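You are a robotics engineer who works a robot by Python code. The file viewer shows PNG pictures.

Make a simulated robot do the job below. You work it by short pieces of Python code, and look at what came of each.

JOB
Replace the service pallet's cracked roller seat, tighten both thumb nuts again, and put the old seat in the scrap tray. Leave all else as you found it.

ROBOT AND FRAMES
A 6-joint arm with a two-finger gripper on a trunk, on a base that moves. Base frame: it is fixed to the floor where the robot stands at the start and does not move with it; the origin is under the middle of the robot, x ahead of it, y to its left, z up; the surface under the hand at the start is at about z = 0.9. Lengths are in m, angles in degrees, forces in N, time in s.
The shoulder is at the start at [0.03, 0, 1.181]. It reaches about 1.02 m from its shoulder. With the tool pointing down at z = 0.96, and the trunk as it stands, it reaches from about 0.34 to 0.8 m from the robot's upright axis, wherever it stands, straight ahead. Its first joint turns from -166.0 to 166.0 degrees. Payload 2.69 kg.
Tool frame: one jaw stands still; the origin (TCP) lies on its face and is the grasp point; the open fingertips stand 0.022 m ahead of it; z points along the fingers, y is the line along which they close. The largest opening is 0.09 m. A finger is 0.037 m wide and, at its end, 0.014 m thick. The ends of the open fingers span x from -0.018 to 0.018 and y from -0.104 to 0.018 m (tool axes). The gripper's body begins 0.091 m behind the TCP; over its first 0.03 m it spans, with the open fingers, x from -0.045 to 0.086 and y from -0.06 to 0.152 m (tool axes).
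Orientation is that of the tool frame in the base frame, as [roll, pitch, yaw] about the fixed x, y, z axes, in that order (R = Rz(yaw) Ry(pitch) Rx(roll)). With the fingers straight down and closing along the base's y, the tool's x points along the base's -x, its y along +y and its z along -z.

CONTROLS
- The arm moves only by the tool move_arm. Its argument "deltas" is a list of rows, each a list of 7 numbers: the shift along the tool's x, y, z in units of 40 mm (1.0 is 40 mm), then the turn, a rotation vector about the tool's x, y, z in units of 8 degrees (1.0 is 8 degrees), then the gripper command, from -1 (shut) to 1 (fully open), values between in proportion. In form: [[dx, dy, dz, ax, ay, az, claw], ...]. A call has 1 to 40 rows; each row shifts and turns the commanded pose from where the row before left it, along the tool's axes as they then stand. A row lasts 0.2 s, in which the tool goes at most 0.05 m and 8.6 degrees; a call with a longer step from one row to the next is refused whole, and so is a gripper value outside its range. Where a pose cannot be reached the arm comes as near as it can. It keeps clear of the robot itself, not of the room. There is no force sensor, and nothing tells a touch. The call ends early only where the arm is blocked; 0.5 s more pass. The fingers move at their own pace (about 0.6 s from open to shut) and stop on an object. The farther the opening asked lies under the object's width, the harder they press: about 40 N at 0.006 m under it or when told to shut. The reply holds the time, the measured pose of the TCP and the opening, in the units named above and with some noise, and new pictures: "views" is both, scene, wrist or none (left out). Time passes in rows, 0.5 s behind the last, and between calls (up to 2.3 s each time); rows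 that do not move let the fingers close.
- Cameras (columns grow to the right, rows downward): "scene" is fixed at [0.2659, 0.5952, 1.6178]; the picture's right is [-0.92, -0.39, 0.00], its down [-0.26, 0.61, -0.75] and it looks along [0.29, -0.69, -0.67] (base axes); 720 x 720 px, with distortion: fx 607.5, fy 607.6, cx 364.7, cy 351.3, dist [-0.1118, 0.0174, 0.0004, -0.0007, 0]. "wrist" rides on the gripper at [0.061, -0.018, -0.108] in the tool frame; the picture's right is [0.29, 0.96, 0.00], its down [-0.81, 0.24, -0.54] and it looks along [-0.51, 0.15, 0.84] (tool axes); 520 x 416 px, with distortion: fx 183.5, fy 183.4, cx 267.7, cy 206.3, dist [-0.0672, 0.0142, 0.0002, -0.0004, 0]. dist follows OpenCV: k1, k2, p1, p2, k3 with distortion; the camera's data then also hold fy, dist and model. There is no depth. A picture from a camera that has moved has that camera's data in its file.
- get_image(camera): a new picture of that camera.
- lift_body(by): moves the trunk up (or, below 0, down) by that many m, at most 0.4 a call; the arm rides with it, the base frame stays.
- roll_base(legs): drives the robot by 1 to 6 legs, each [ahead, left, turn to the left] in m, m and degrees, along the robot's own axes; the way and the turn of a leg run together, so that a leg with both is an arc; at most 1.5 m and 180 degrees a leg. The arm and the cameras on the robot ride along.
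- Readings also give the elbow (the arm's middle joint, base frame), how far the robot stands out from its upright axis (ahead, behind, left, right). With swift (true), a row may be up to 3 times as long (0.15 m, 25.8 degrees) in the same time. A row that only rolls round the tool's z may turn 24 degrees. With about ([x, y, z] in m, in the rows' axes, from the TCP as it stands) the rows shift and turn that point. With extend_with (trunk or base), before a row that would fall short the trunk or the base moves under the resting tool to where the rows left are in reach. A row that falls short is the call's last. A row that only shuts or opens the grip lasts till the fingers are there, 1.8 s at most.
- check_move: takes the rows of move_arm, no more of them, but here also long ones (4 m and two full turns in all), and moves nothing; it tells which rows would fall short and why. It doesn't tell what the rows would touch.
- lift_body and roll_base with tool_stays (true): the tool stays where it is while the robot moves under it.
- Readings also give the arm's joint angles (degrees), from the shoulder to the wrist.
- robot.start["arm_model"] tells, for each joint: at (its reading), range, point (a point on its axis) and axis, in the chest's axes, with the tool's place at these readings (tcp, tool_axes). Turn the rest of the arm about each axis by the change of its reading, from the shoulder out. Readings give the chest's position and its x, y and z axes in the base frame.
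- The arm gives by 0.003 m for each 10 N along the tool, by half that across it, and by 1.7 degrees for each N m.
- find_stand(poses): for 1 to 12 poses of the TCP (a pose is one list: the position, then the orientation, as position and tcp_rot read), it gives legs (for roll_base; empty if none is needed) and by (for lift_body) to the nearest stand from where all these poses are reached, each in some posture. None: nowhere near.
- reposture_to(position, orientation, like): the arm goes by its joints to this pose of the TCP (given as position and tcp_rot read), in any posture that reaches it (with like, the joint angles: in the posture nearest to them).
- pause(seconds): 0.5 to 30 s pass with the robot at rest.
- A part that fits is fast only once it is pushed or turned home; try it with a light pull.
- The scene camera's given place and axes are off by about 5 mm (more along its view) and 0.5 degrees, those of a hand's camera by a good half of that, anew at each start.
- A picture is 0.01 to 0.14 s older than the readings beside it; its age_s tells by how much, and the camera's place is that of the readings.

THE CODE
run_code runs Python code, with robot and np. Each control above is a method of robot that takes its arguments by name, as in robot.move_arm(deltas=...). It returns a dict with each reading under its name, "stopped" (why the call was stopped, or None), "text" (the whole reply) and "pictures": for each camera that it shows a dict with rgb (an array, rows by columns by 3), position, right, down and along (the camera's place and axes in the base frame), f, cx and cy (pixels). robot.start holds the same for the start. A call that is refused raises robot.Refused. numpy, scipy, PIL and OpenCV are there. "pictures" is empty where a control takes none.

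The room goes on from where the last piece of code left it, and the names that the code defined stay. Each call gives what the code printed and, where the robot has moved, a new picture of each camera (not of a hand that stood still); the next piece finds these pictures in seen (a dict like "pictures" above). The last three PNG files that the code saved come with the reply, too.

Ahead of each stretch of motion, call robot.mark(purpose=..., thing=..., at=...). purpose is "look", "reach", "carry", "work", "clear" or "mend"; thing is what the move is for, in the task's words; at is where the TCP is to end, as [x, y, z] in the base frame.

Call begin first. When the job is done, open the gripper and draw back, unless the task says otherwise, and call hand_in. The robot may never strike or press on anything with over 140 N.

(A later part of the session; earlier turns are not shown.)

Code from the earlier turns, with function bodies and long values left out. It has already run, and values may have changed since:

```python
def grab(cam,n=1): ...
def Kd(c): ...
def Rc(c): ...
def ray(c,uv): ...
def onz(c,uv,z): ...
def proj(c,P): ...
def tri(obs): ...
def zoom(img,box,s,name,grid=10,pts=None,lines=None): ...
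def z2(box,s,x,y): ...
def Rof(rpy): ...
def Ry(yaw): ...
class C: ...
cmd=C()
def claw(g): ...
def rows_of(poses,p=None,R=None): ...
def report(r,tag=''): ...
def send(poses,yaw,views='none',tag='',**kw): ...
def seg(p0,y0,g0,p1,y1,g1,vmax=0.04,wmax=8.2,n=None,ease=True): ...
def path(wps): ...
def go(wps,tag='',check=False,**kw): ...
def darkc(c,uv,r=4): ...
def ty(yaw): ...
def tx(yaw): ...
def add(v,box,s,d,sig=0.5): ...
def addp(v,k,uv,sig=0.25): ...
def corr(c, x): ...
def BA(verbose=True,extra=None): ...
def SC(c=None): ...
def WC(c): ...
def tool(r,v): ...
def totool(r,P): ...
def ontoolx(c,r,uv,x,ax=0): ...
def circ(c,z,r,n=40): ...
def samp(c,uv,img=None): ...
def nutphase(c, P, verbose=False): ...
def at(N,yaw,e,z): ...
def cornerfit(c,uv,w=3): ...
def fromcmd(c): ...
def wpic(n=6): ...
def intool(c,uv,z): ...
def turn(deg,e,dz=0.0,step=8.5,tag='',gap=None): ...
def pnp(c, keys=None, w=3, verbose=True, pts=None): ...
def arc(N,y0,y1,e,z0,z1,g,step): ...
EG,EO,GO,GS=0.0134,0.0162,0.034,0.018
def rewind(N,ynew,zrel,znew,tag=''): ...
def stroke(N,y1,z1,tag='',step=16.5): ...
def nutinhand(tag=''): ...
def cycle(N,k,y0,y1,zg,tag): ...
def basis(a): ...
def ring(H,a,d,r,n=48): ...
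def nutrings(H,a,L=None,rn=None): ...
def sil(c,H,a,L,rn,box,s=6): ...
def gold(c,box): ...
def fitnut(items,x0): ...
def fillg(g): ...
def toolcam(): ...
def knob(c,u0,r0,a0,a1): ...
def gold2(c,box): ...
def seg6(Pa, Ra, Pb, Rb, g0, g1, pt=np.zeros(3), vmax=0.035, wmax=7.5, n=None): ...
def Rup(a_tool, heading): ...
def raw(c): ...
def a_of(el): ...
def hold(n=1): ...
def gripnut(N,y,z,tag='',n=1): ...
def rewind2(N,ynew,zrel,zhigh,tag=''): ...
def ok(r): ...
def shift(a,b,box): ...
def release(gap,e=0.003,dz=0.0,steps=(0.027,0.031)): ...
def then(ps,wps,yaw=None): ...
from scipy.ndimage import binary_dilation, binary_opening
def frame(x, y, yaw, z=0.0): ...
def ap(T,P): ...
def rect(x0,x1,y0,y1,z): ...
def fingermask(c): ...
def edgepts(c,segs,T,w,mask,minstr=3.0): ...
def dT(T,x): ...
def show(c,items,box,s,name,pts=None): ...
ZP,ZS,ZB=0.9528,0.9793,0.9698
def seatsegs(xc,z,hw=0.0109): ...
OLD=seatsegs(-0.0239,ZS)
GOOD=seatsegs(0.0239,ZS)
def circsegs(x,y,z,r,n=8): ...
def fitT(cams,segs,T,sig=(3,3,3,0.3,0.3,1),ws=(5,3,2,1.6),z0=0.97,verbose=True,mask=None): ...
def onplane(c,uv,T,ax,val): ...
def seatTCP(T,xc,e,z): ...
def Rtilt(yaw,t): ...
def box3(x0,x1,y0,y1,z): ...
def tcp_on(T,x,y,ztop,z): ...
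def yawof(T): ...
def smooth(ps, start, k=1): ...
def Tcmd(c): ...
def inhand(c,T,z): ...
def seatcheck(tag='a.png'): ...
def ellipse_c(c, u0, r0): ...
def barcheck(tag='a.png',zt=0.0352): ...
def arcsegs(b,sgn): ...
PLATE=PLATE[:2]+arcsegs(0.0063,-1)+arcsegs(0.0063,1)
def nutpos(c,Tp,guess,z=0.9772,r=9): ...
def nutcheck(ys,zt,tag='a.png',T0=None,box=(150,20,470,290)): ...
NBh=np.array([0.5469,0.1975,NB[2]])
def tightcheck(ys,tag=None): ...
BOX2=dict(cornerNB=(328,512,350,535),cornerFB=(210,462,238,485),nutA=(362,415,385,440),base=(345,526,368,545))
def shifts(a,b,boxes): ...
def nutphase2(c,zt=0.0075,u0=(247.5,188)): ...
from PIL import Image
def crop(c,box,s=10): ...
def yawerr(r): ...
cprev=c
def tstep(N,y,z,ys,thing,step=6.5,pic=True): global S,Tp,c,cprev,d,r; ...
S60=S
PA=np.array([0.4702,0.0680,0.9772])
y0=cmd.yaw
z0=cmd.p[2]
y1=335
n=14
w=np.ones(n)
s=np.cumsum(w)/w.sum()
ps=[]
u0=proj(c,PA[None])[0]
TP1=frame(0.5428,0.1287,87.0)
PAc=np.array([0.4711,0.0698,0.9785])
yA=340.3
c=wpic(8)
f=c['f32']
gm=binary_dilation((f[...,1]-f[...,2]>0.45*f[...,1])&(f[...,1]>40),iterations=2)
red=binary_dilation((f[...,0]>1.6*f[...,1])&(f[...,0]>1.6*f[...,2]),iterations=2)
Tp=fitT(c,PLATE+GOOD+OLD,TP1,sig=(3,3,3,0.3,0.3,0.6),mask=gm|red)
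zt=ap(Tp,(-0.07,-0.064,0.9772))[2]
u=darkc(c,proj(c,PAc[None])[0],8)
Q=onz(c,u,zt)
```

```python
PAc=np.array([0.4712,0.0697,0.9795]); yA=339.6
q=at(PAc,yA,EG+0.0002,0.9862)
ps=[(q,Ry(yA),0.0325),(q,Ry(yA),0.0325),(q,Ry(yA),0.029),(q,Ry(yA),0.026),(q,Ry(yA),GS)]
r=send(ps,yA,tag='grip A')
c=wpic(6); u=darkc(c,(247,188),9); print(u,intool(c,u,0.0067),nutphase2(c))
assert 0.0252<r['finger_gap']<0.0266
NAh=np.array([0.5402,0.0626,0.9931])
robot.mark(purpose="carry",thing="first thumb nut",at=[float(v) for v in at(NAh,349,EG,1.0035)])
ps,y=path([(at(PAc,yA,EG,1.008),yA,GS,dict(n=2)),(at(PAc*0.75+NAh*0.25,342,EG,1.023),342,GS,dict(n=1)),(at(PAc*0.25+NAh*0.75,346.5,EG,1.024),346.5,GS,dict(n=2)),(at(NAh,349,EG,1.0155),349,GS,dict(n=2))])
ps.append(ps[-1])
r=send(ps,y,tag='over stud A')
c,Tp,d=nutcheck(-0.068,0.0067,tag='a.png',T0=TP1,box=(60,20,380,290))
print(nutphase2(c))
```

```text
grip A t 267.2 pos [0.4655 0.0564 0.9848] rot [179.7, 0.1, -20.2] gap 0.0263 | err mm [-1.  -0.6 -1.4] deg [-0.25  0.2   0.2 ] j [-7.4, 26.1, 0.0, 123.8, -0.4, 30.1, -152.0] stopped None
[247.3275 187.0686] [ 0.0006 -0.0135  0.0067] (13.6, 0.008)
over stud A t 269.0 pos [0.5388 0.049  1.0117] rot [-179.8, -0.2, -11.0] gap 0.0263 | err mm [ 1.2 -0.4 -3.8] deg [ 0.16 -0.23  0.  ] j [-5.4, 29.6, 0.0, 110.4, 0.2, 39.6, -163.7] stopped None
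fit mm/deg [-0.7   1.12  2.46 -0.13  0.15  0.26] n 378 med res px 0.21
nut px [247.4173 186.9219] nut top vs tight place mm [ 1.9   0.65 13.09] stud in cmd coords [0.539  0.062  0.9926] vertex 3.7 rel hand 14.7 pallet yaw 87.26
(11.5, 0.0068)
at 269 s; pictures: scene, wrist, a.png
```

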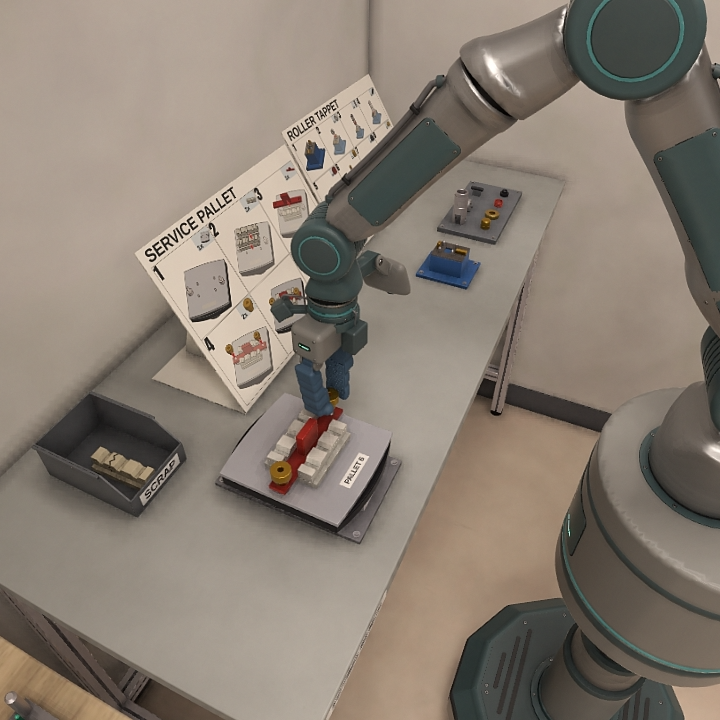

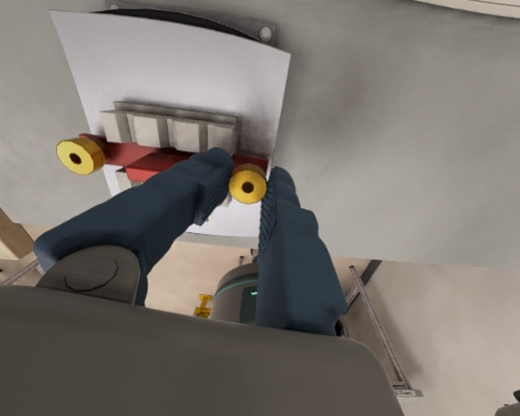

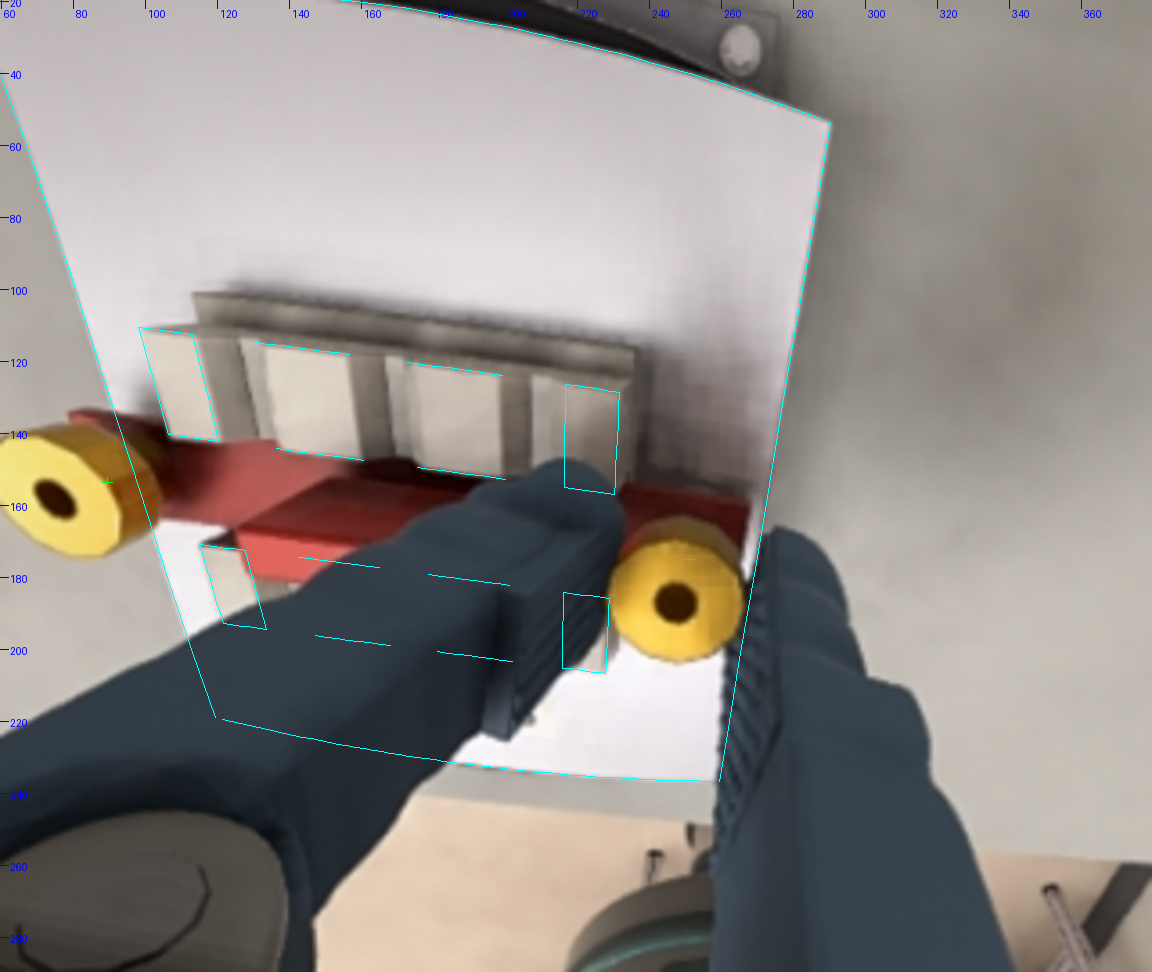

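```python
NAh=np.array([0.5381,0.0619,0.9931])
q=at(NAh,349,EG,1.0135)
r=send([(q,Ry(349),GS),(q,Ry(349),GS)],349,tag='lined')
c,Tp,d=nutcheck(-0.068,0.0067,tag=None,T0=TP1)
```

```text
lined t 269.6 pos [0.5359 0.048  1.0106] rot [-179.8, -0.3, -10.9] gap 0.0263 | err mm [ 0.4 -0.7 -2.9] deg [ 0.14 -0.33  0.1 ] j [-5.3, 29.5, 0.0, 110.9, 0.2, 39.2, -163.8] stopped None
fit mm/deg [-0.31  1.24  2.02 -0.01  0.24  0.29] n 391 med res px 0.21
nut px [247.4177 186.9083] nut top vs tight place mm [-0.63 -0.19 11.66] stud in cmd coords [0.5394 0.062  0.992 ] vertex 3.3 rel hand 14.3 pallet yaw 87.29
at 270 s; pictures: scene, wrist
```

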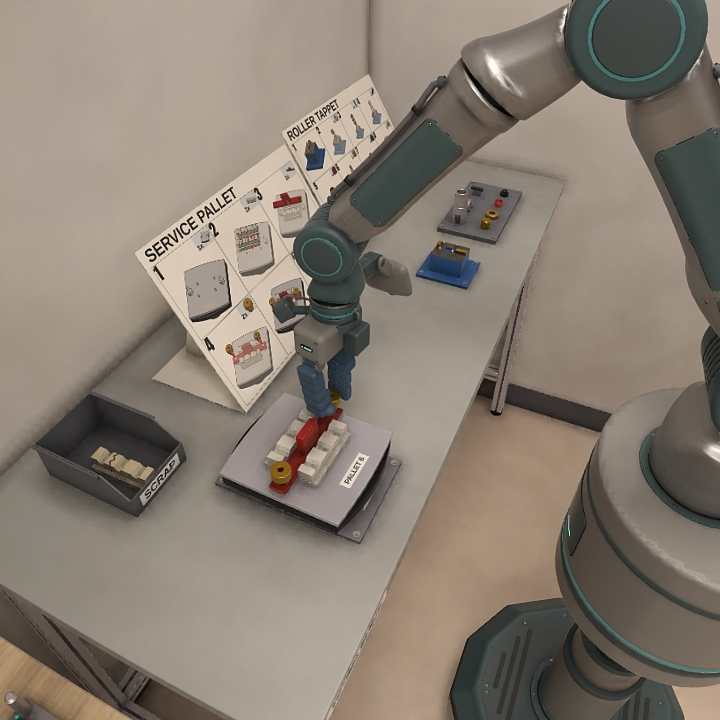

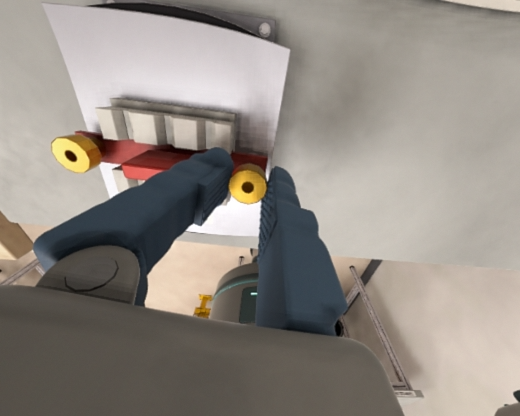

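```python
NAh=np.array([0.5386,0.0620,0.9931])
ps=[(at(NAh,349,EG,z),Ry(349),GS) for z in (1.0115,1.009,1.0065,1.0045,1.0045)]
r=send(ps,349,tag='on stud A')
c,Tp,d=nutcheck(-0.068,0.0067,tag='a.png',T0=TP1,box=(60,20,380,290))
S61=grab('scene',6); print(shifts(S60,S61,BOX2))
```

```text
on stud A t 270.6 pos [0.5367 0.0478 1.0052] rot [-179.8, -0.3, -11.0] gap 0.0263 | err mm [ 0.7 -1.   0.7] deg [ 0.14 -0.33  0.  ] j [-5.3, 30.2, 0.0, 110.9, 0.1, 38.4, -163.6] stopped None
fit mm/deg [-0.66  0.82 -0.92  0.04  0.18  0.28] n 383 med res px 0.2
nut px [247.4235 186.6102] nut top vs tight place mm [0.51 0.4  5.67] stud in cmd coords [0.539  0.0616 0.989 ] vertex 3.4 rel hand 14.4 pallet yaw 87.28
{'cornerNB': ([-0.019999999552965164, 0.11999999731779099], 1.0), 'cornerFB': ([-0.05000000074505806, 0.12999999523162842], 0.98), 'nutA': None, 'base': ([0.019999999552965164, -0.019999999552965164], 0.98)}
at 271 s; pictures: scene, wrist, a.png
```

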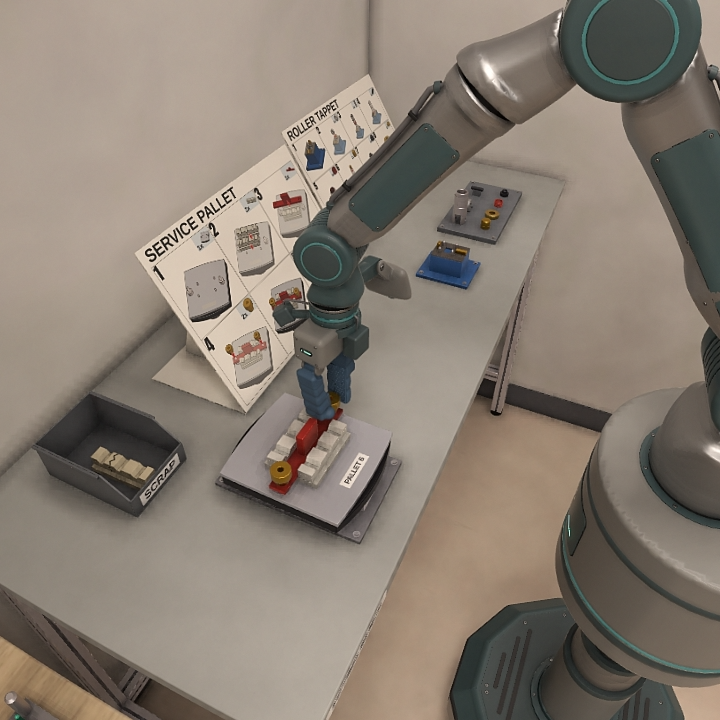

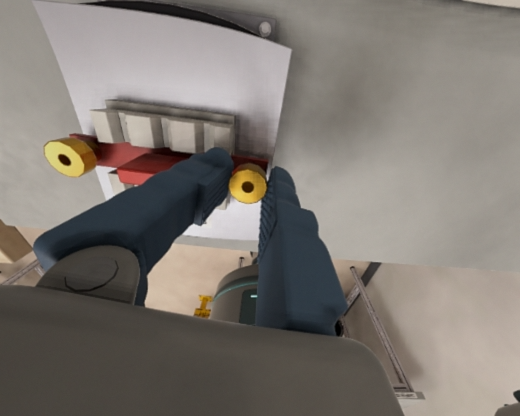

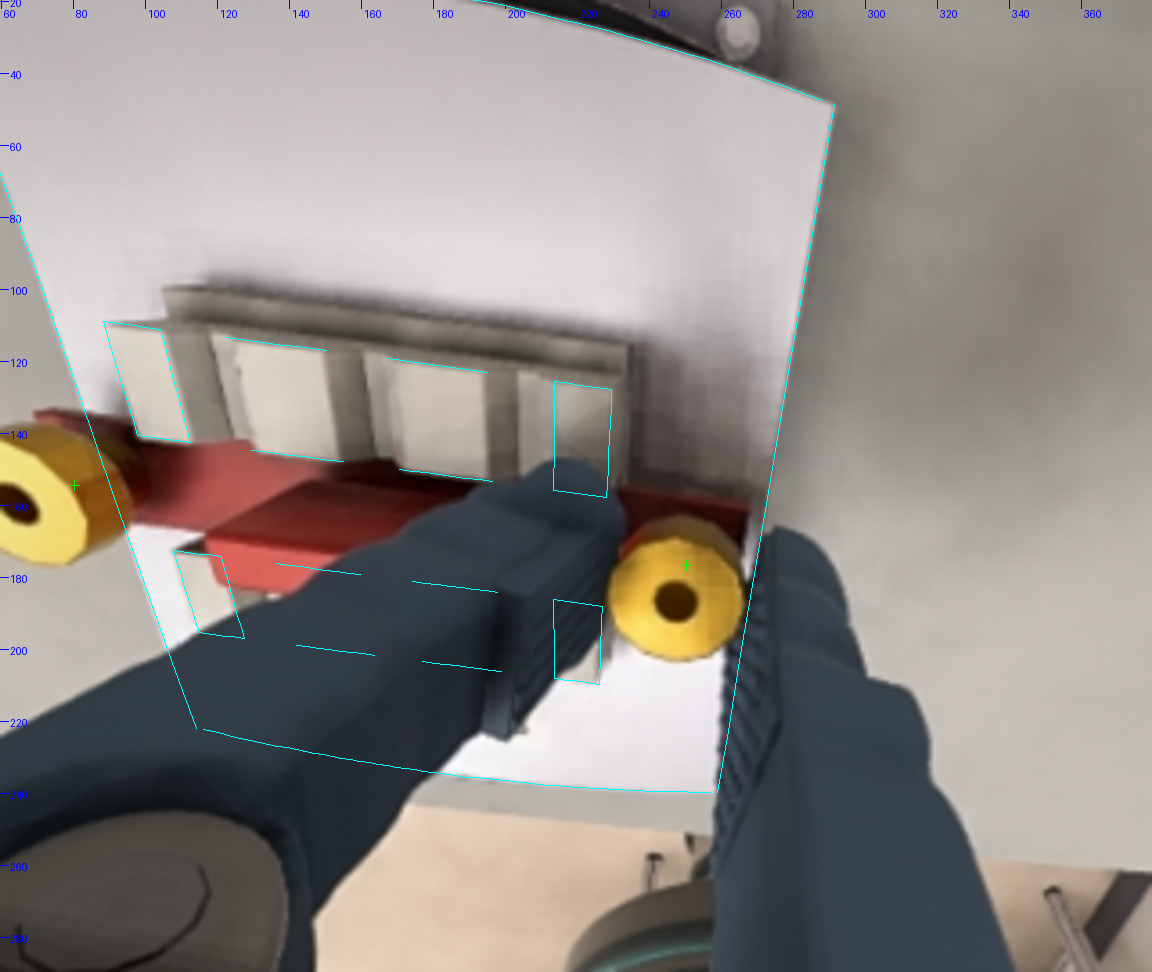

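```python
NA2=np.array([0.5393,0.0617,0.9931])
robot.mark(purpose="work",thing="first thumb nut",at=[float(v) for v in at(NA2,19,EG,1.0042)])
n=40; w=np.ones(n); w[0]=w[-1]=0.5; s=np.cumsum(w)/w.sum()
ps=[]
for t in s:
    y=349-330*t; k=min(1,t*4); N=NAh*(1-k)+NA2*k
    ps.append((at(N,y,EG,1.0045-0.0003*t),Ry(y),GS))
r=send(ps,19,tag='A stroke 1')
c,Tp,d=nutcheck(-0.068,0.0067,tag='a.png',T0=TP1,box=(100,20,420,290))
print(nutphase2(c))
S=grab('scene',6); print(shifts(S60,S,BOX2))
```

```text
A stroke 1 t 279.0 pos [0.5443 0.0484 1.0033] rot [-179.8, 0.1, 19.3] gap 0.0263 | err mm [ 0.6 -0.6 -0.9] deg [0.16 0.16 0.3 ] j [-5.3, 31.3, 0.0, 109.1, 0.1, 39.5, 165.9] stopped None
fit mm/deg [ 0.43  0.78  0.36  0.16 -0.2  -0.14] n 424 med res px 0.22
nut px [247.2878 186.7132] nut top vs tight place mm [0.55 0.75 4.22] stud in cmd coords [0.5395 0.0615 0.9902] vertex 3.6 rel hand 14.6 pallet yaw 86.86
(13.0, 0.0057)
{'cornerNB': ([-0.029999999329447746, 0.10999999940395355], 1.0), 'cornerFB': ([-0.05000000074505806, 0.1599999964237213], 0.98), 'nutA': None, 'base': ([0.019999999552965164, -0.029999999329447746], 0.99)}
at 279 s; pictures: scene, wrist, a.png
```

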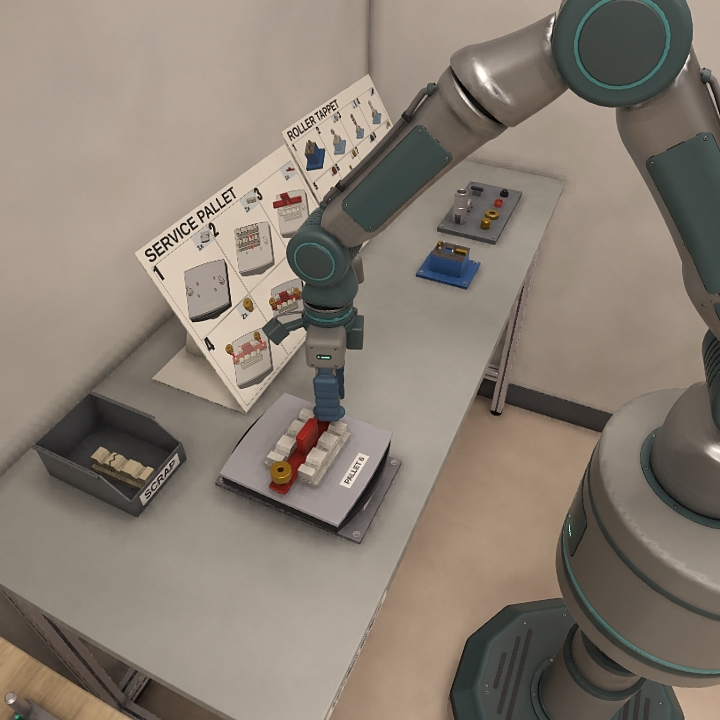

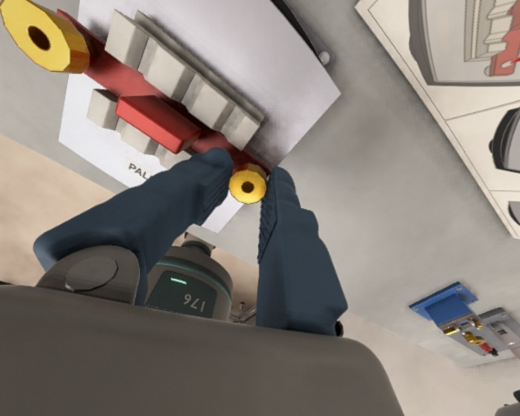

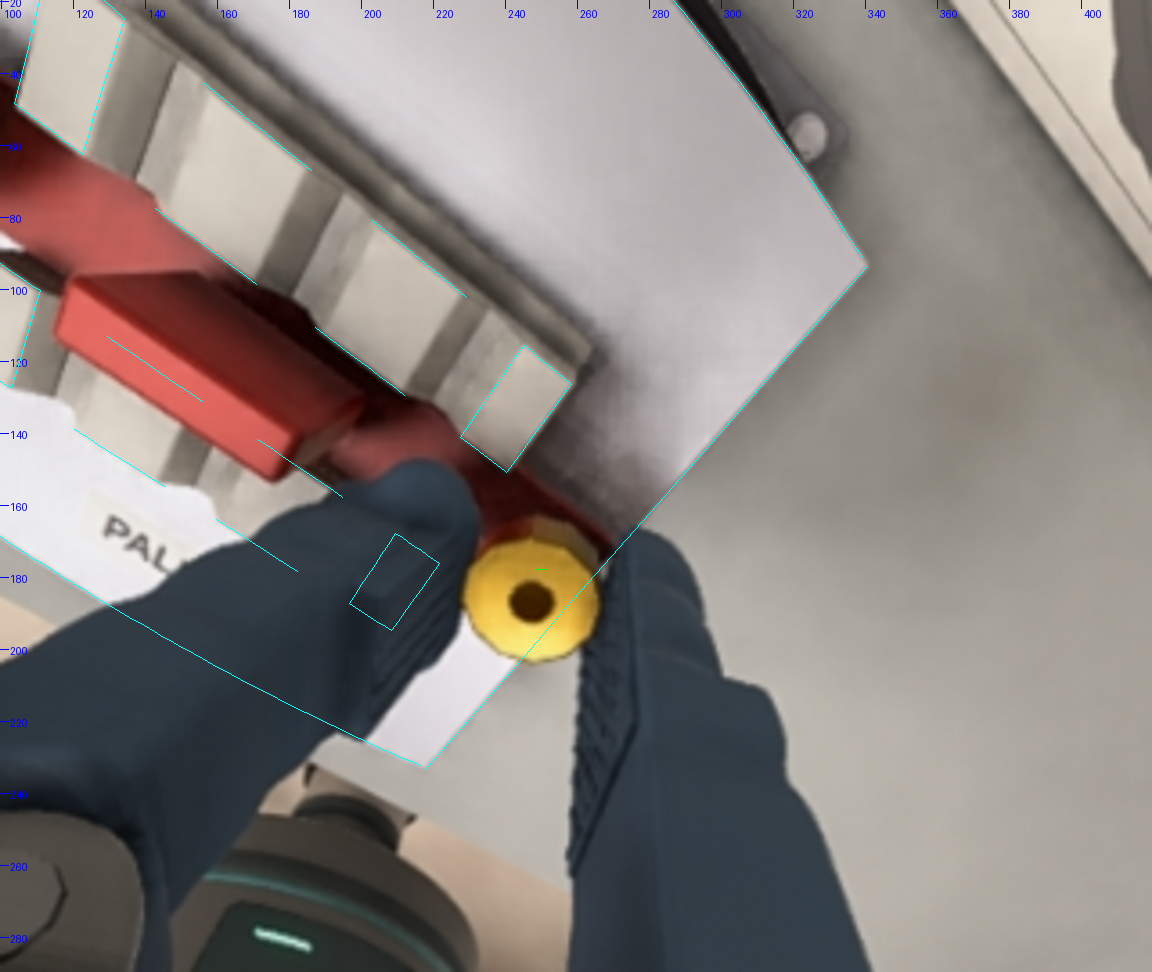

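```python
q=at(NA2,19,EG,1.0074)
r=send([(q,Ry(19),GS),(q,Ry(19),GS)],19,tag='light pull')
c,Tp,d=nutcheck(-0.068,0.0067,tag=None,T0=TP1)
S=grab('scene',6); print(shifts(S60,S,BOX2))
```

```text
light pull t 279.4 pos [0.5443 0.0484 1.0033] rot [180.0, 0.0, 19.1] gap 0.0263 | err mm [ 0.6 -0.6 -4.1] deg [-0.   0.   0.1] j [-5.3, 31.2, 0.0, 109.3, 0.0, 39.4, 166.1] stopped None
fit mm/deg [ 0.39  0.77  3.6   0.21 -0.2  -0.1 ] n 425 med res px 0.24
nut px [247.3203 186.7287] nut top vs tight place mm [0.55 0.76 4.25] stud in cmd coords [0.5395 0.0615 0.9933] vertex 3.6 rel hand 14.6 pallet yaw 86.9
{'cornerNB': ([-0.009999999776482582, 0.10999999940395355], 1.0), 'cornerFB': ([-0.05999999865889549, 0.1599999964237213], 0.98), 'nutA': None, 'base': ([0.019999999552965164, -0.029999999329447746], 0.99)}
at 279 s; pictures: scene, wrist
```

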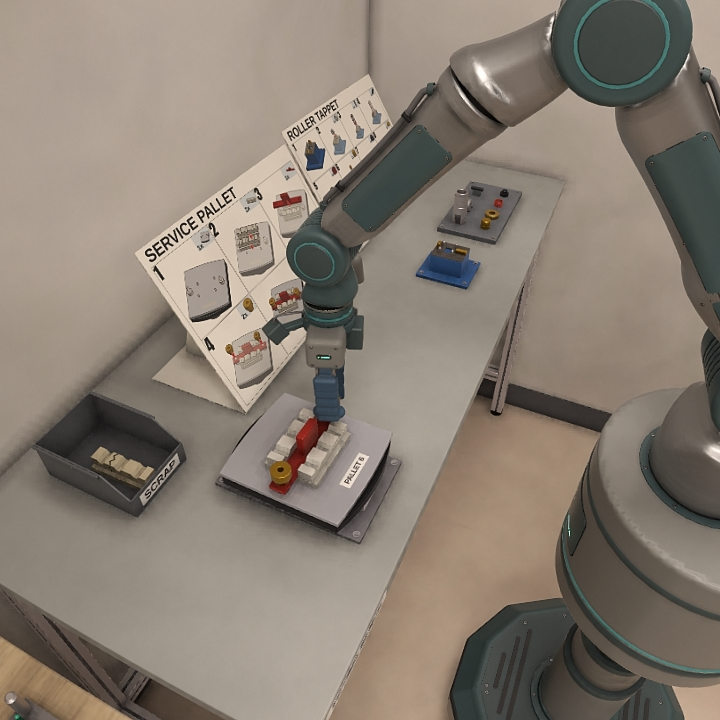

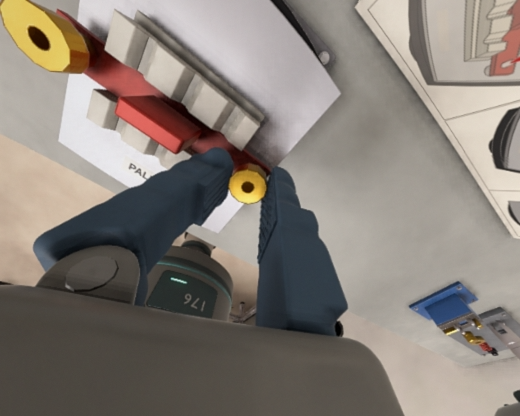

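```python
NA2=np.array([0.5394,0.0618,0.9931])
def cycleA(zg,z1,y1=19,k=''):
    robot.mark(purpose="work",thing="first thumb nut",at=[float(v) for v in at(NA2,y1,EG,z1)])
    r=rewind2(NA2,349,max(cmd.p[2],1.0056) if cmd.p[2]<1.007 else 1.0060,1.0066,tag='rewind'+k)
    r=gripnut(NA2,349,zg,tag='grip'+k)
    c=wpic(4); u=darkc(c,(247,188),9); print('  nut px',u,nutphase2(c))
    assert 0.0252<r['finger_gap']<0.027 and r['position'][2]>1.0008 and abs(u[0]-247.3)<1.5, 'check grip'
    r=stroke(NA2,y1,z1,tag='stroke'+k)
    return r
r=cycleA(1.0054,1.0044,k='2')
c,Tp,d=nutcheck(-0.068,0.0067,tag=None,T0=TP1); print(nutphase2(c))
S=grab('scene',6); print(shifts(S60,S,BOX2))
```

```text
rewind2 t 283.9 pos [0.5361 0.0445 1.0057] rot [-179.9, 0.0, -10.7] gap 0.0342 | err mm [-0.2 -1.4 -0.9] deg [ 0.1  -0.02  0.3 ] j [-4.9, 30.3, 0.0, 110.9, 0.2, 38.7, -164.5] stopped None
grip2 t 285.3 pos [0.5364 0.0475 1.0027] rot [179.9, -0.1, -11.0] gap 0.026 | err mm [-0.4 -1.1 -2.7] deg [-0.12 -0.08 -0.  ] j [-5.4, 30.5, 0.0, 110.8, -0.1, 38.4, -163.5] stopped None
  nut px [247.1717 187.5453] (13.3, 0.0057)
stroke2 t 289.9 pos [0.5444 0.0483 1.0023] rot [180.0, -0.2, 19.0] gap 0.026 | err mm [ 0.6 -0.8 -2.1] deg [ 0.07 -0.19 -0.  ] j [-5.3, 31.2, 0.0, 109.6, 0.1, 38.8, 166.2] stopped None
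fit mm/deg [0.14 0.77 2.65 0.22 0.01 0.04] n 430 med res px 0.29
nut px [247.1101 187.4631] nut top vs tight place mm [0.06 0.64 2.21] stud in cmd coords [0.5395 0.0615 0.9924] vertex 4.4 rel hand 15.4 pallet yaw 87.04
(14.7, 0.005)
{'cornerNB': ([-0.019999999552965164, 0.11999999731779099], 1.0), 'cornerFB': ([-0.05000000074505806, 0.14000000059604645], 0.98), 'nutA': None, 'base': ([0.019999999552965164, -0.019999999552965164], 0.98)}
at 290 s; pictures: scene, wrist
```

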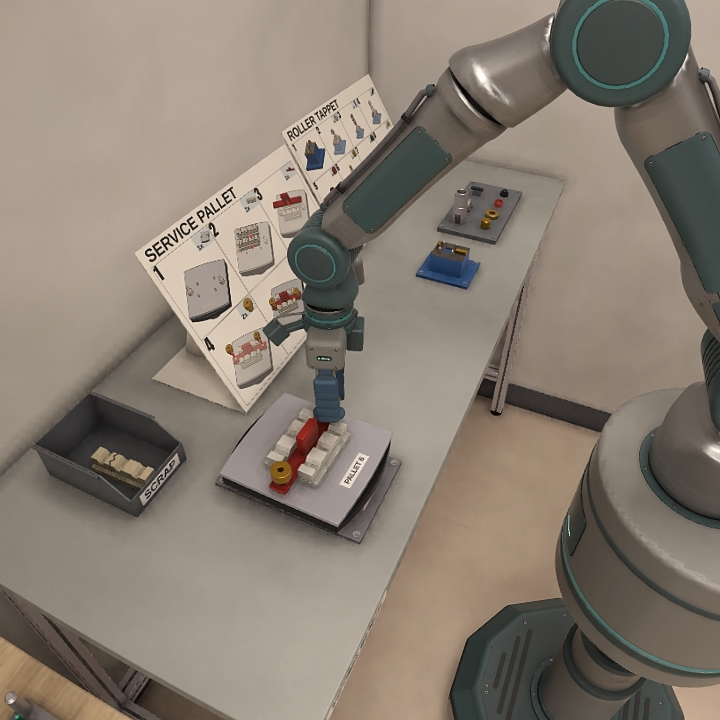

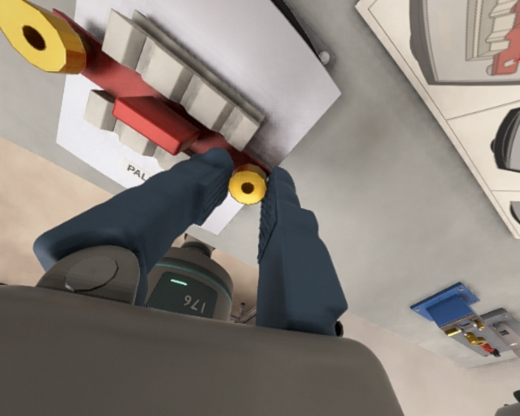

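```python
r=cycleA(1.0054,1.0043,k='3')
c,Tp,d=nutcheck(-0.068,0.0067,tag=None,T0=TP1); print(nutphase2(c))
assert r['finger_gap']<0.0266 and abs(yawerr(r))<0.5 and abs(yawof(Tp)-87)<0.7
r=cycleA(1.0051,1.0040,k='4')
c,Tp,d=nutcheck(-0.068,0.0075,tag=None,T0=TP1); print(nutphase2(c))
S=grab('scene',6); print(shifts(S60,S,BOX2))
```

```text
rewind3 t 294.6 pos [0.5353 0.0447 1.0046] rot [179.7, -0.1, -10.7] gap 0.034 | err mm [-1.  -1.2 -2. ] deg [-0.31 -0.04  0.3 ] j [-5.2, 30.4, 0.0, 110.9, -0.3, 38.6, -163.9] stopped None
grip3 t 295.8 pos [0.5362 0.0488 1.004 ] rot [179.6, -0.1, -11.0] gap 0.0261 | err mm [-0.6  0.2 -1.4] deg [-0.41 -0.02 -0.  ] j [-5.6, 30.5, 0.0, 110.7, -0.6, 38.6, -162.9] stopped None
  nut px [247.3693 187.0938] (12.8, 0.0046)
stroke3 t 300.4 pos [0.5443 0.0488 1.0021] rot [179.9, -0.2, 19.0] gap 0.0261 | err mm [ 0.5 -0.3 -2.2] deg [-0.03 -0.22 -0.  ] j [-5.4, 31.2, 0.0, 109.5, -0.1, 38.8, 166.6] stopped None
fit mm/deg [-0.41  0.64  2.22  0.2   0.1   0.11] n 435 med res px 0.29
nut px [247.3424 187.0156] nut top vs tight place mm [0.88 0.83 2.52] stud in cmd coords [0.539  0.0614 0.992 ] vertex 3.9 rel hand 14.9 pallet yaw 87.11
(13.9, 0.0084)
rewind4 t 305.0 pos [0.5346 0.0448 1.0029] rot [179.8, 0.2, -10.7] gap 0.0339 | err mm [-1.7 -1.1 -3.7] deg [-0.16  0.23  0.3 ] j [-5.1, 30.5, 0.0, 110.8, -0.2, 38.8, -164.0] stopped None
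grip4 t 306.2 pos [0.537  0.048  1.0015] rot [179.7, 0.1, -11.0] gap 0.0261 | err mm [ 0.2 -0.6 -3.6] deg [-0.28  0.16  0.  ] j [-5.5, 30.9, 0.0, 110.6, -0.4, 38.6, -163.1] stopped None
  nut px [247.006  187.8146] (13.2, 0.0039)
stroke4 t 310.9 pos [0.5448 0.0487 1.0008] rot [179.9, -0.3, 18.9] gap 0.0261 | err mm [ 1.  -0.4 -3.2] deg [ 0.   -0.32 -0.1 ] j [-5.4, 31.4, 0.0, 109.5, -0.1, 38.5, 166.7] stopped None
fit mm/deg [-1.98  0.11  3.7   0.26  0.24  0.3 ] n 432 med res px 0.22
nut px [246.6863 189.2061] nut top vs tight place mm [0.07 0.55 0.01] stud in cmd coords [0.5377 0.0609 0.9934] vertex 5.8 rel hand 16.8 pallet yaw 87.3
(13.9, 0.0055)
{'cornerNB': ([-0.009999999776482582, 0.09000000357627869], 1.0), 'cornerFB': ([-0.05999999865889549, 0.15000000596046448], 0.98), 'nutA': None, 'base': ([0.019999999552965164, -0.019999999552965164], 0.98)}
at 311 s; pictures: scene, wrist
```

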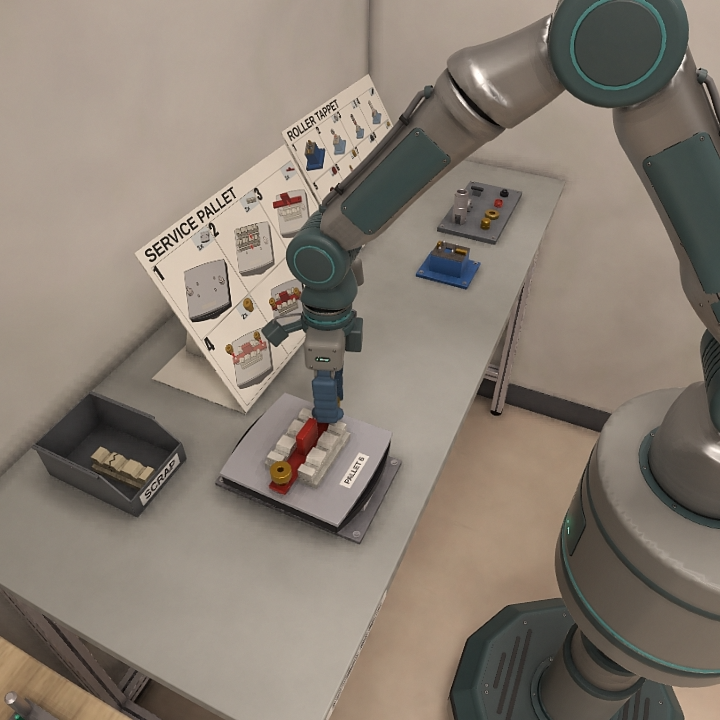

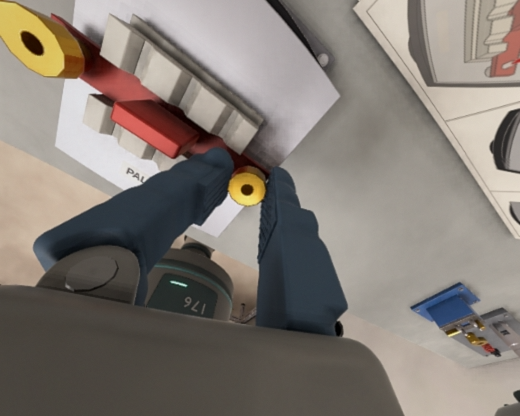

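```python
NA2=np.array([0.5391,0.0617,0.9931])
robot.mark(purpose="work",thing="first thumb nut",at=[float(v) for v in at(NA2,154,EG,1.0044)])
r=rewind2(NA2,349,1.0058,1.0068,tag='rewind5')
r=gripnut(NA2,349,1.0050,tag='grip5')
c,Tp,d=nutcheck(-0.068,0.008,tag=None,T0=TP1); print(nutphase2(c))
zact=cmd.p[2]-(ap(Tp,(0,-0.068,0.99))[2]-0.99); print('actual z by picture',zact)
assert 0.0252<r['finger_gap']<0.027 and 1.0008<zact<1.0035
r=stroke(NA2,154,1.0044,tag='stroke5',step=8.4)
cprev=c
c,Tp,d=nutcheck(-0.068,0.008,tag=None,T0=TP1); print(nutphase2(c),yawerr(r))
S=grab('scene',6); print(shifts(S60,S,BOX2))
Image.fromarray(np.hstack([crop(cprev,(218,155,278,215)),crop(c,(218,155,278,215))])).save('a.png')
```

```text
rewind5 t 315.2 pos [0.5356 0.044  1.0028] rot [179.9, 0.3, -10.8] gap 0.034 | err mm [-0.4 -1.8 -4. ] deg [-0.04  0.31  0.2 ] j [-5.0, 30.6, 0.0, 110.8, -0.1, 38.8, -164.3] stopped None
grip5 t 316.5 pos [0.5367 0.0475 1.0003] rot [179.9, -0.2, -11.2] gap 0.0267 | err mm [ 0.2 -1.  -4.7] deg [-0.14 -0.18 -0.2 ] j [-5.5, 30.7, 0.0, 111.0, -0.2, 37.9, -163.2] stopped None
fit mm/deg [0.03 0.69 5.15 0.27 0.19 0.29] n 375 med res px 0.19
nut px [247.3219 187.0063] nut top vs tight place mm [-0.63  0.45 -0.94] stud in cmd coords [0.5397 0.0614 0.9948] vertex 4.6 rel hand 15.6 pallet yaw 87.29
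(13.2, 0.0048)
actual z by picture 1.0001680524878773
Traceback (most recent call last):
  File "code109", line 8, in <module>
    assert 0.0252<r['finger_gap']<0.027 and 1.0008<zact<1.0035
           ^^^^^^^^^^^^^^^^^^^^^^^^^^^^^^^^^^^^^^^^^^^^^^^^^^^
AssertionError
at 317 s; pictures: scene, wrist
```

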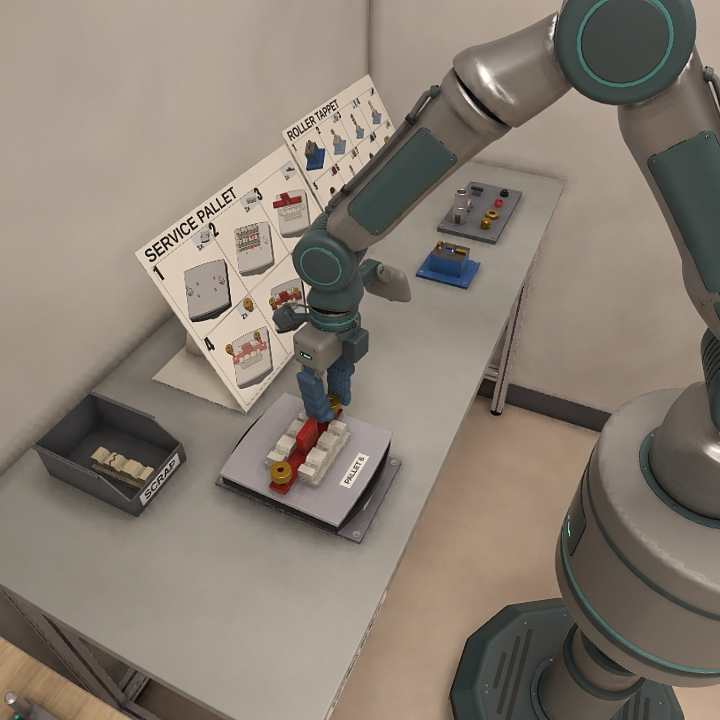

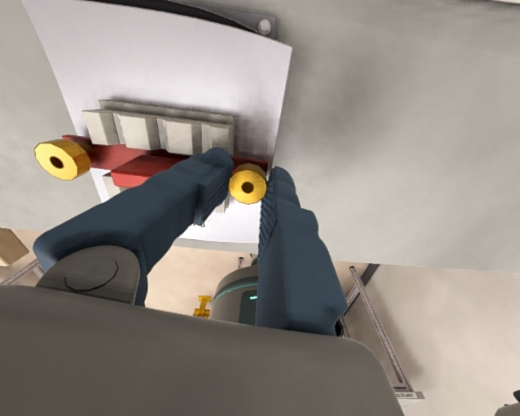

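```python
robot.mark(purpose="mend",thing="first thumb nut",at=[float(v) for v in at(NA2,349,EG,1.0073)])
R_=Ry(349)
ps=[(cmd.p.copy(),R_,0.031),(at(NA2,349,EG+0.0008,1.0073),R_,0.031),(at(NA2,349,EG+0.0004,1.0073),R_,0.031)]
r=send(ps,349,tag='raised')
c,Tp,d=nutcheck(-0.068,0.008,tag=None,T0=TP1); print(nutphase2(c))
zact=cmd.p[2]-(ap(Tp,(0,-0.068,0.99))[2]-0.99); print('actual z by picture',zact)
```

```text
raised t 317.7 pos [0.5361 0.0459 1.0019] rot [179.9, -0.1, -11.2] gap 0.0313 | err mm [-0.4 -2.3 -5.4] deg [-0.12 -0.08 -0.2 ] j [-5.3, 30.5, 0.0, 110.9, -0.3, 38.4, -163.4] stopped None
fit mm/deg [ 0.85  4.44  0.23 -4.55 -0.47 -0.69] n 310 med res px 0.32
nut px [244.9695 184.8112] nut top vs tight place mm [ 1.46 -4.04  0.31] stud in cmd coords [0.5394 0.067  0.9956] vertex 3.6 rel hand 14.6 pallet yaw 86.29
(14.3, 0.0075)
actual z by picture 1.001736723098822
at 318 s; pictures: scene, wrist
```

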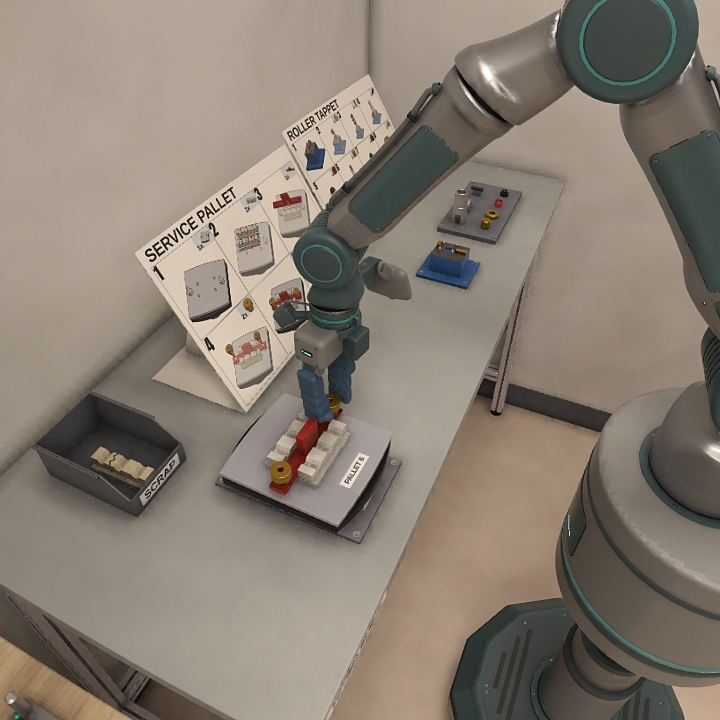

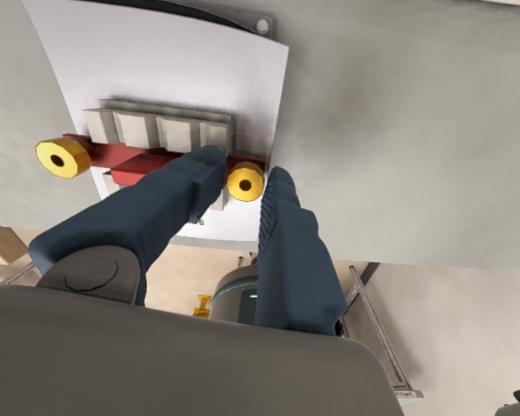

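```python
robot.mark(purpose="work",thing="first thumb nut",at=[float(v) for v in at(NA2,154,EG,1.0066)])
NA2=np.array([0.5394,0.0621,0.9931])
q=at(NA2,349,EG,1.0074)
r=send([(q,R_,0.031),(q,R_,GS)],349,tag='grip5')
Tg=frame(0.5431,0.1297,87.2); Tg[2,3]+=0.005
c,Tp,d=nutcheck(-0.068,0.008,tag=None,T0=Tg); print(nutphase2(c))
zact=cmd.p[2]-(ap(Tp,(0,-0.068,0.99))[2]-0.99); print('actual z by picture',zact)
assert 0.0252<r['finger_gap']<0.027 and 1.0010<zact<1.0032
r=stroke(NA2,154,1.0068,tag='stroke5',step=8.4)
cprev=c
c,Tp,d=nutcheck(-0.068,0.008,tag=None,T0=Tg); print(nutphase2(c),yawerr(r))
S=grab('scene',6); print(shifts(S60,S,BOX2))
Image.fromarray(np.hstack([crop(cprev,(218,155,278,215)),crop(c,(218,155,278,215))])).save('a.png')
```

```text
grip5 t 318.4 pos [0.5376 0.048  1.0035] rot [179.6, -0.2, -11.1] gap 0.0259 | err mm [ 0.8 -0.9 -3.9] deg [-0.43 -0.12 -0.1 ] j [-5.6, 30.5, 0.0, 110.6, -0.6, 38.7, -162.8] stopped None
fit mm/deg [-0.53  0.29 -0.54  0.58  0.    0.05] n 378 med res px 0.2
nut px [247.5608 185.6711] nut top vs tight place mm [1.16 0.33 2.53] stud in cmd coords [0.5393 0.0619 0.9938] vertex 3.7 rel hand 14.7 pallet yaw 87.25
(14.0, 0.0061)
actual z by picture 1.0036291039139007
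Traceback (most recent call last):
  File "code111", line 9, in <module>
    assert 0.0252<r['finger_gap']<0.027 and 1.0010<zact<1.0032
           ^^^^^^^^^^^^^^^^^^^^^^^^^^^^^^^^^^^^^^^^^^^^^^^^^^^
AssertionError
at 318 s; pictures: scene, wrist
```

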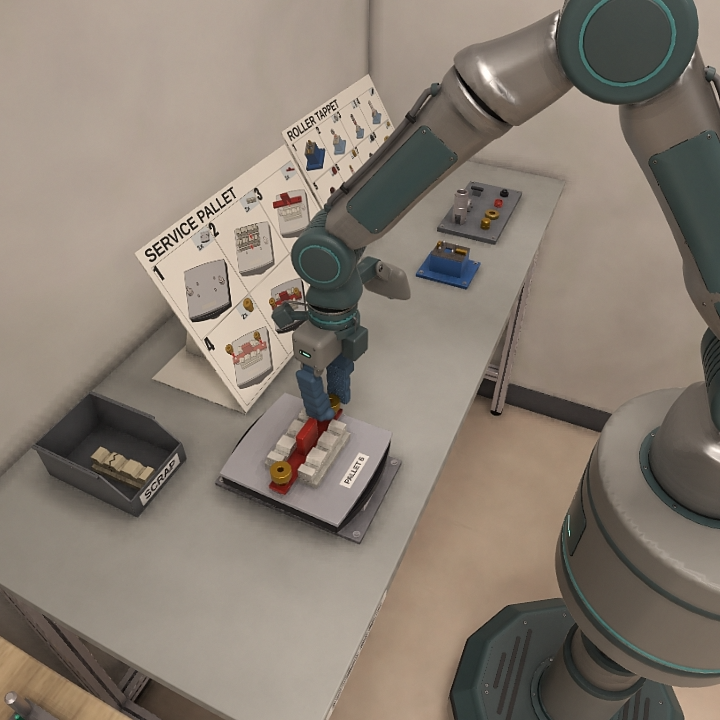

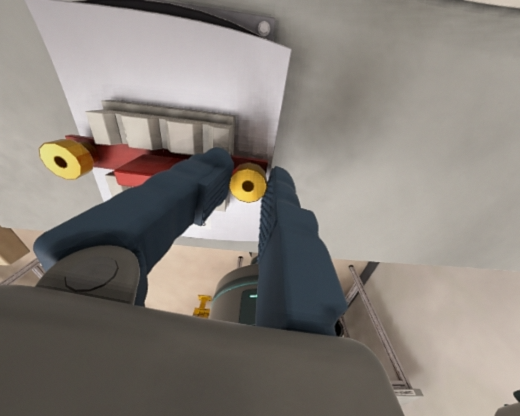

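```python
r=stroke(NA2,154,1.0058,tag='stroke5',step=8.4)
cprev=c
Tg=frame(0.5431,0.1297,87.2); Tg[2,3]+=0.0035
c,Tp,d=nutcheck(-0.068,0.0095,tag=None,T0=Tg); print(nutphase2(c,0.0095),yawerr(r))
S=grab('scene',6); print(shifts(S60,S,BOX2))
Image.fromarray(np.hstack([crop(cprev,(218,155,278,215)),crop(c,(218,155,278,215))])).save('a.png')
```

```text
stroke5 t 323.9 pos [0.5458 0.0724 1.0035] rot [179.8, 0.4, 154.4] gap 0.0259 | err mm [ 0.5 -1.7 -2.3] deg [ 0.01 -0.45  0.4 ] j [-8.1, 31.5, 0.0, 108.8, 0.0, 39.1, 33.7] stopped None
fit mm/deg [ 0.24  0.3  -0.63 -0.16  0.09 -0.54] n 462 med res px 0.2
nut px [247.7606 185.8563] nut top vs tight place mm [-0.24  0.    0.15] stud in cmd coords [0.5394 0.0622 0.9931] vertex 21.4 rel hand 17.4 pallet yaw 86.66
(13.6, 0.0054) 0.4000000000000057
{'cornerNB': ([0.029999999329447746, 0.10000000149011612], 1.0), 'cornerFB': ([-0.03999999910593033, 0.10999999940395355], 0.99), 'nutA': None, 'base': ([-0.0, -0.009999999776482582], 0.99)}
at 324 s; pictures: scene, wrist, a.png
```

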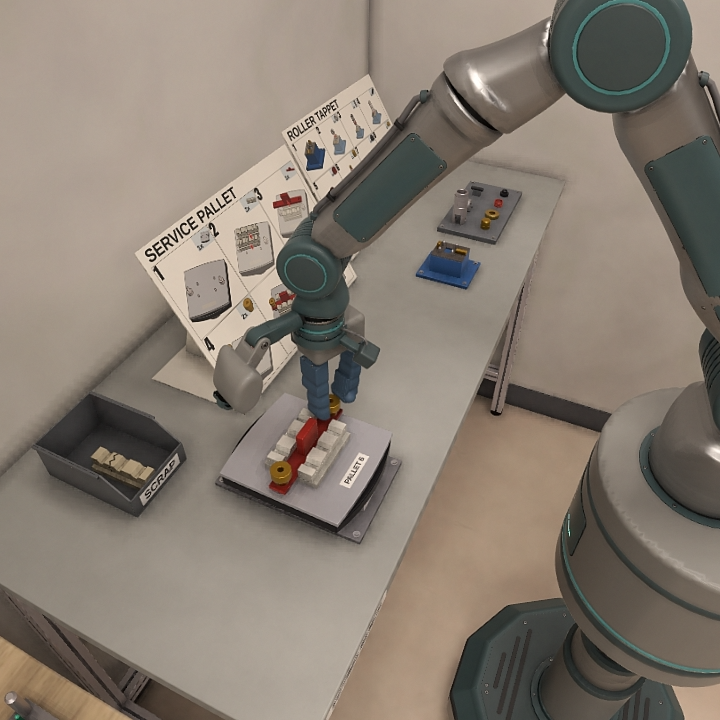

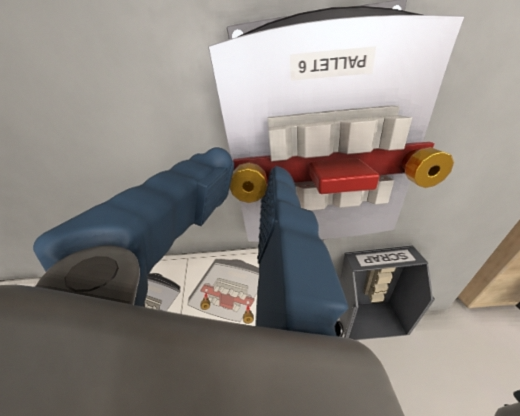

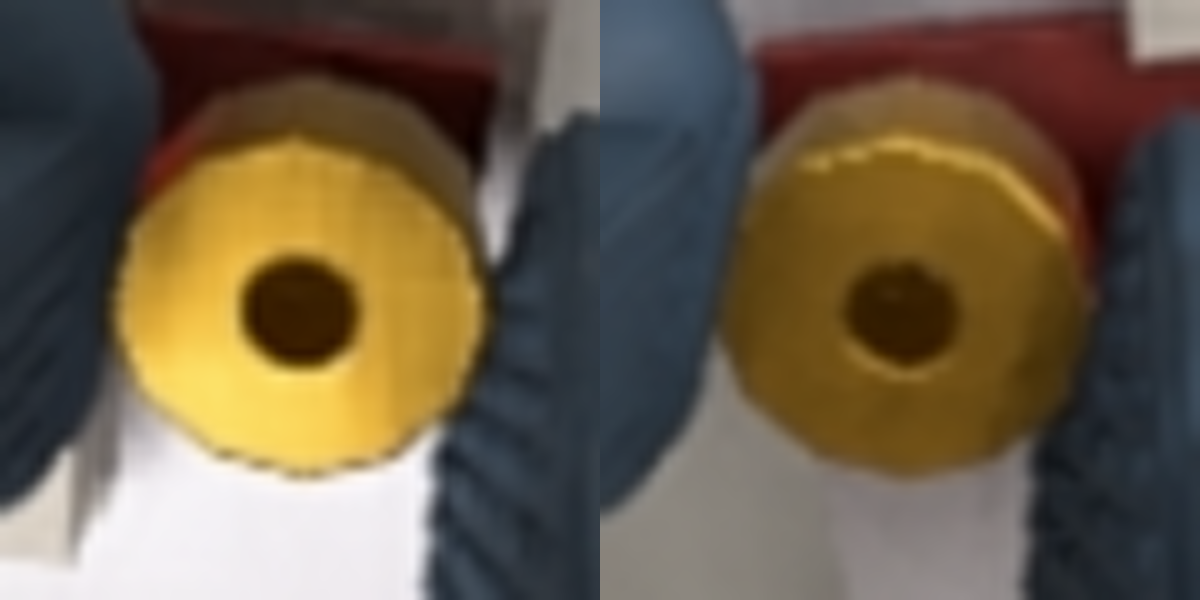

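```python
def tstepA(y,z,step=6.5):
    global c,cprev,Tp,d,S,r
    robot.mark(purpose="work",thing="first thumb nut",at=[float(v) for v in at(NA2,y,EG,z)])
    r=stroke(NA2,y,z,tag='to %g'%y,step=step)
    cprev=c
    c,Tp,d=nutcheck(-0.068,0.0095,tag=None,T0=Tg)
    print(nutphase2(c,0.0095), 'yawerr',round(yawerr(r),2))
    S=grab('scene',6)
    print(shifts(S60,S,BOX2))
    Image.fromarray(np.hstack([crop(cprev,(218,155,278,215)),crop(c,(218,155,278,215))])).save('a.png')
tstepA(109,1.0054)
```

```text
to 109 t 325.9 pos [0.5524 0.0651 1.0023] rot [179.9, -0.3, 109.6] gap 0.0259 | err mm [ 0.3 -1.4 -3.1] deg [0.32 0.   0.6 ] j [-7.0, 32.3, 0.0, 107.5, 0.5, 39.9, 76.9] stopped None
fit mm/deg [ 0.45 -0.11 -1.44 -0.37  0.03 -0.7 ] n 447 med res px 0.15
nut px [247.5297 185.7812] nut top vs tight place mm [-0.29  0.38  0.3 ] stud in cmd coords [0.5394 0.0618 0.9925] vertex 12.9 rel hand 23.9 pallet yaw 86.5
(19.8, 0.0042) yawerr 0.6
{'cornerNB': ([-0.0, 0.10000000149011612], 1.0), 'cornerFB': ([-0.05999999865889549, 0.1599999964237213], 0.98), 'nutA': None, 'base': ([0.019999999552965164, -0.019999999552965164], 0.99)}
at 326 s; pictures: scene, wrist, a.png
```

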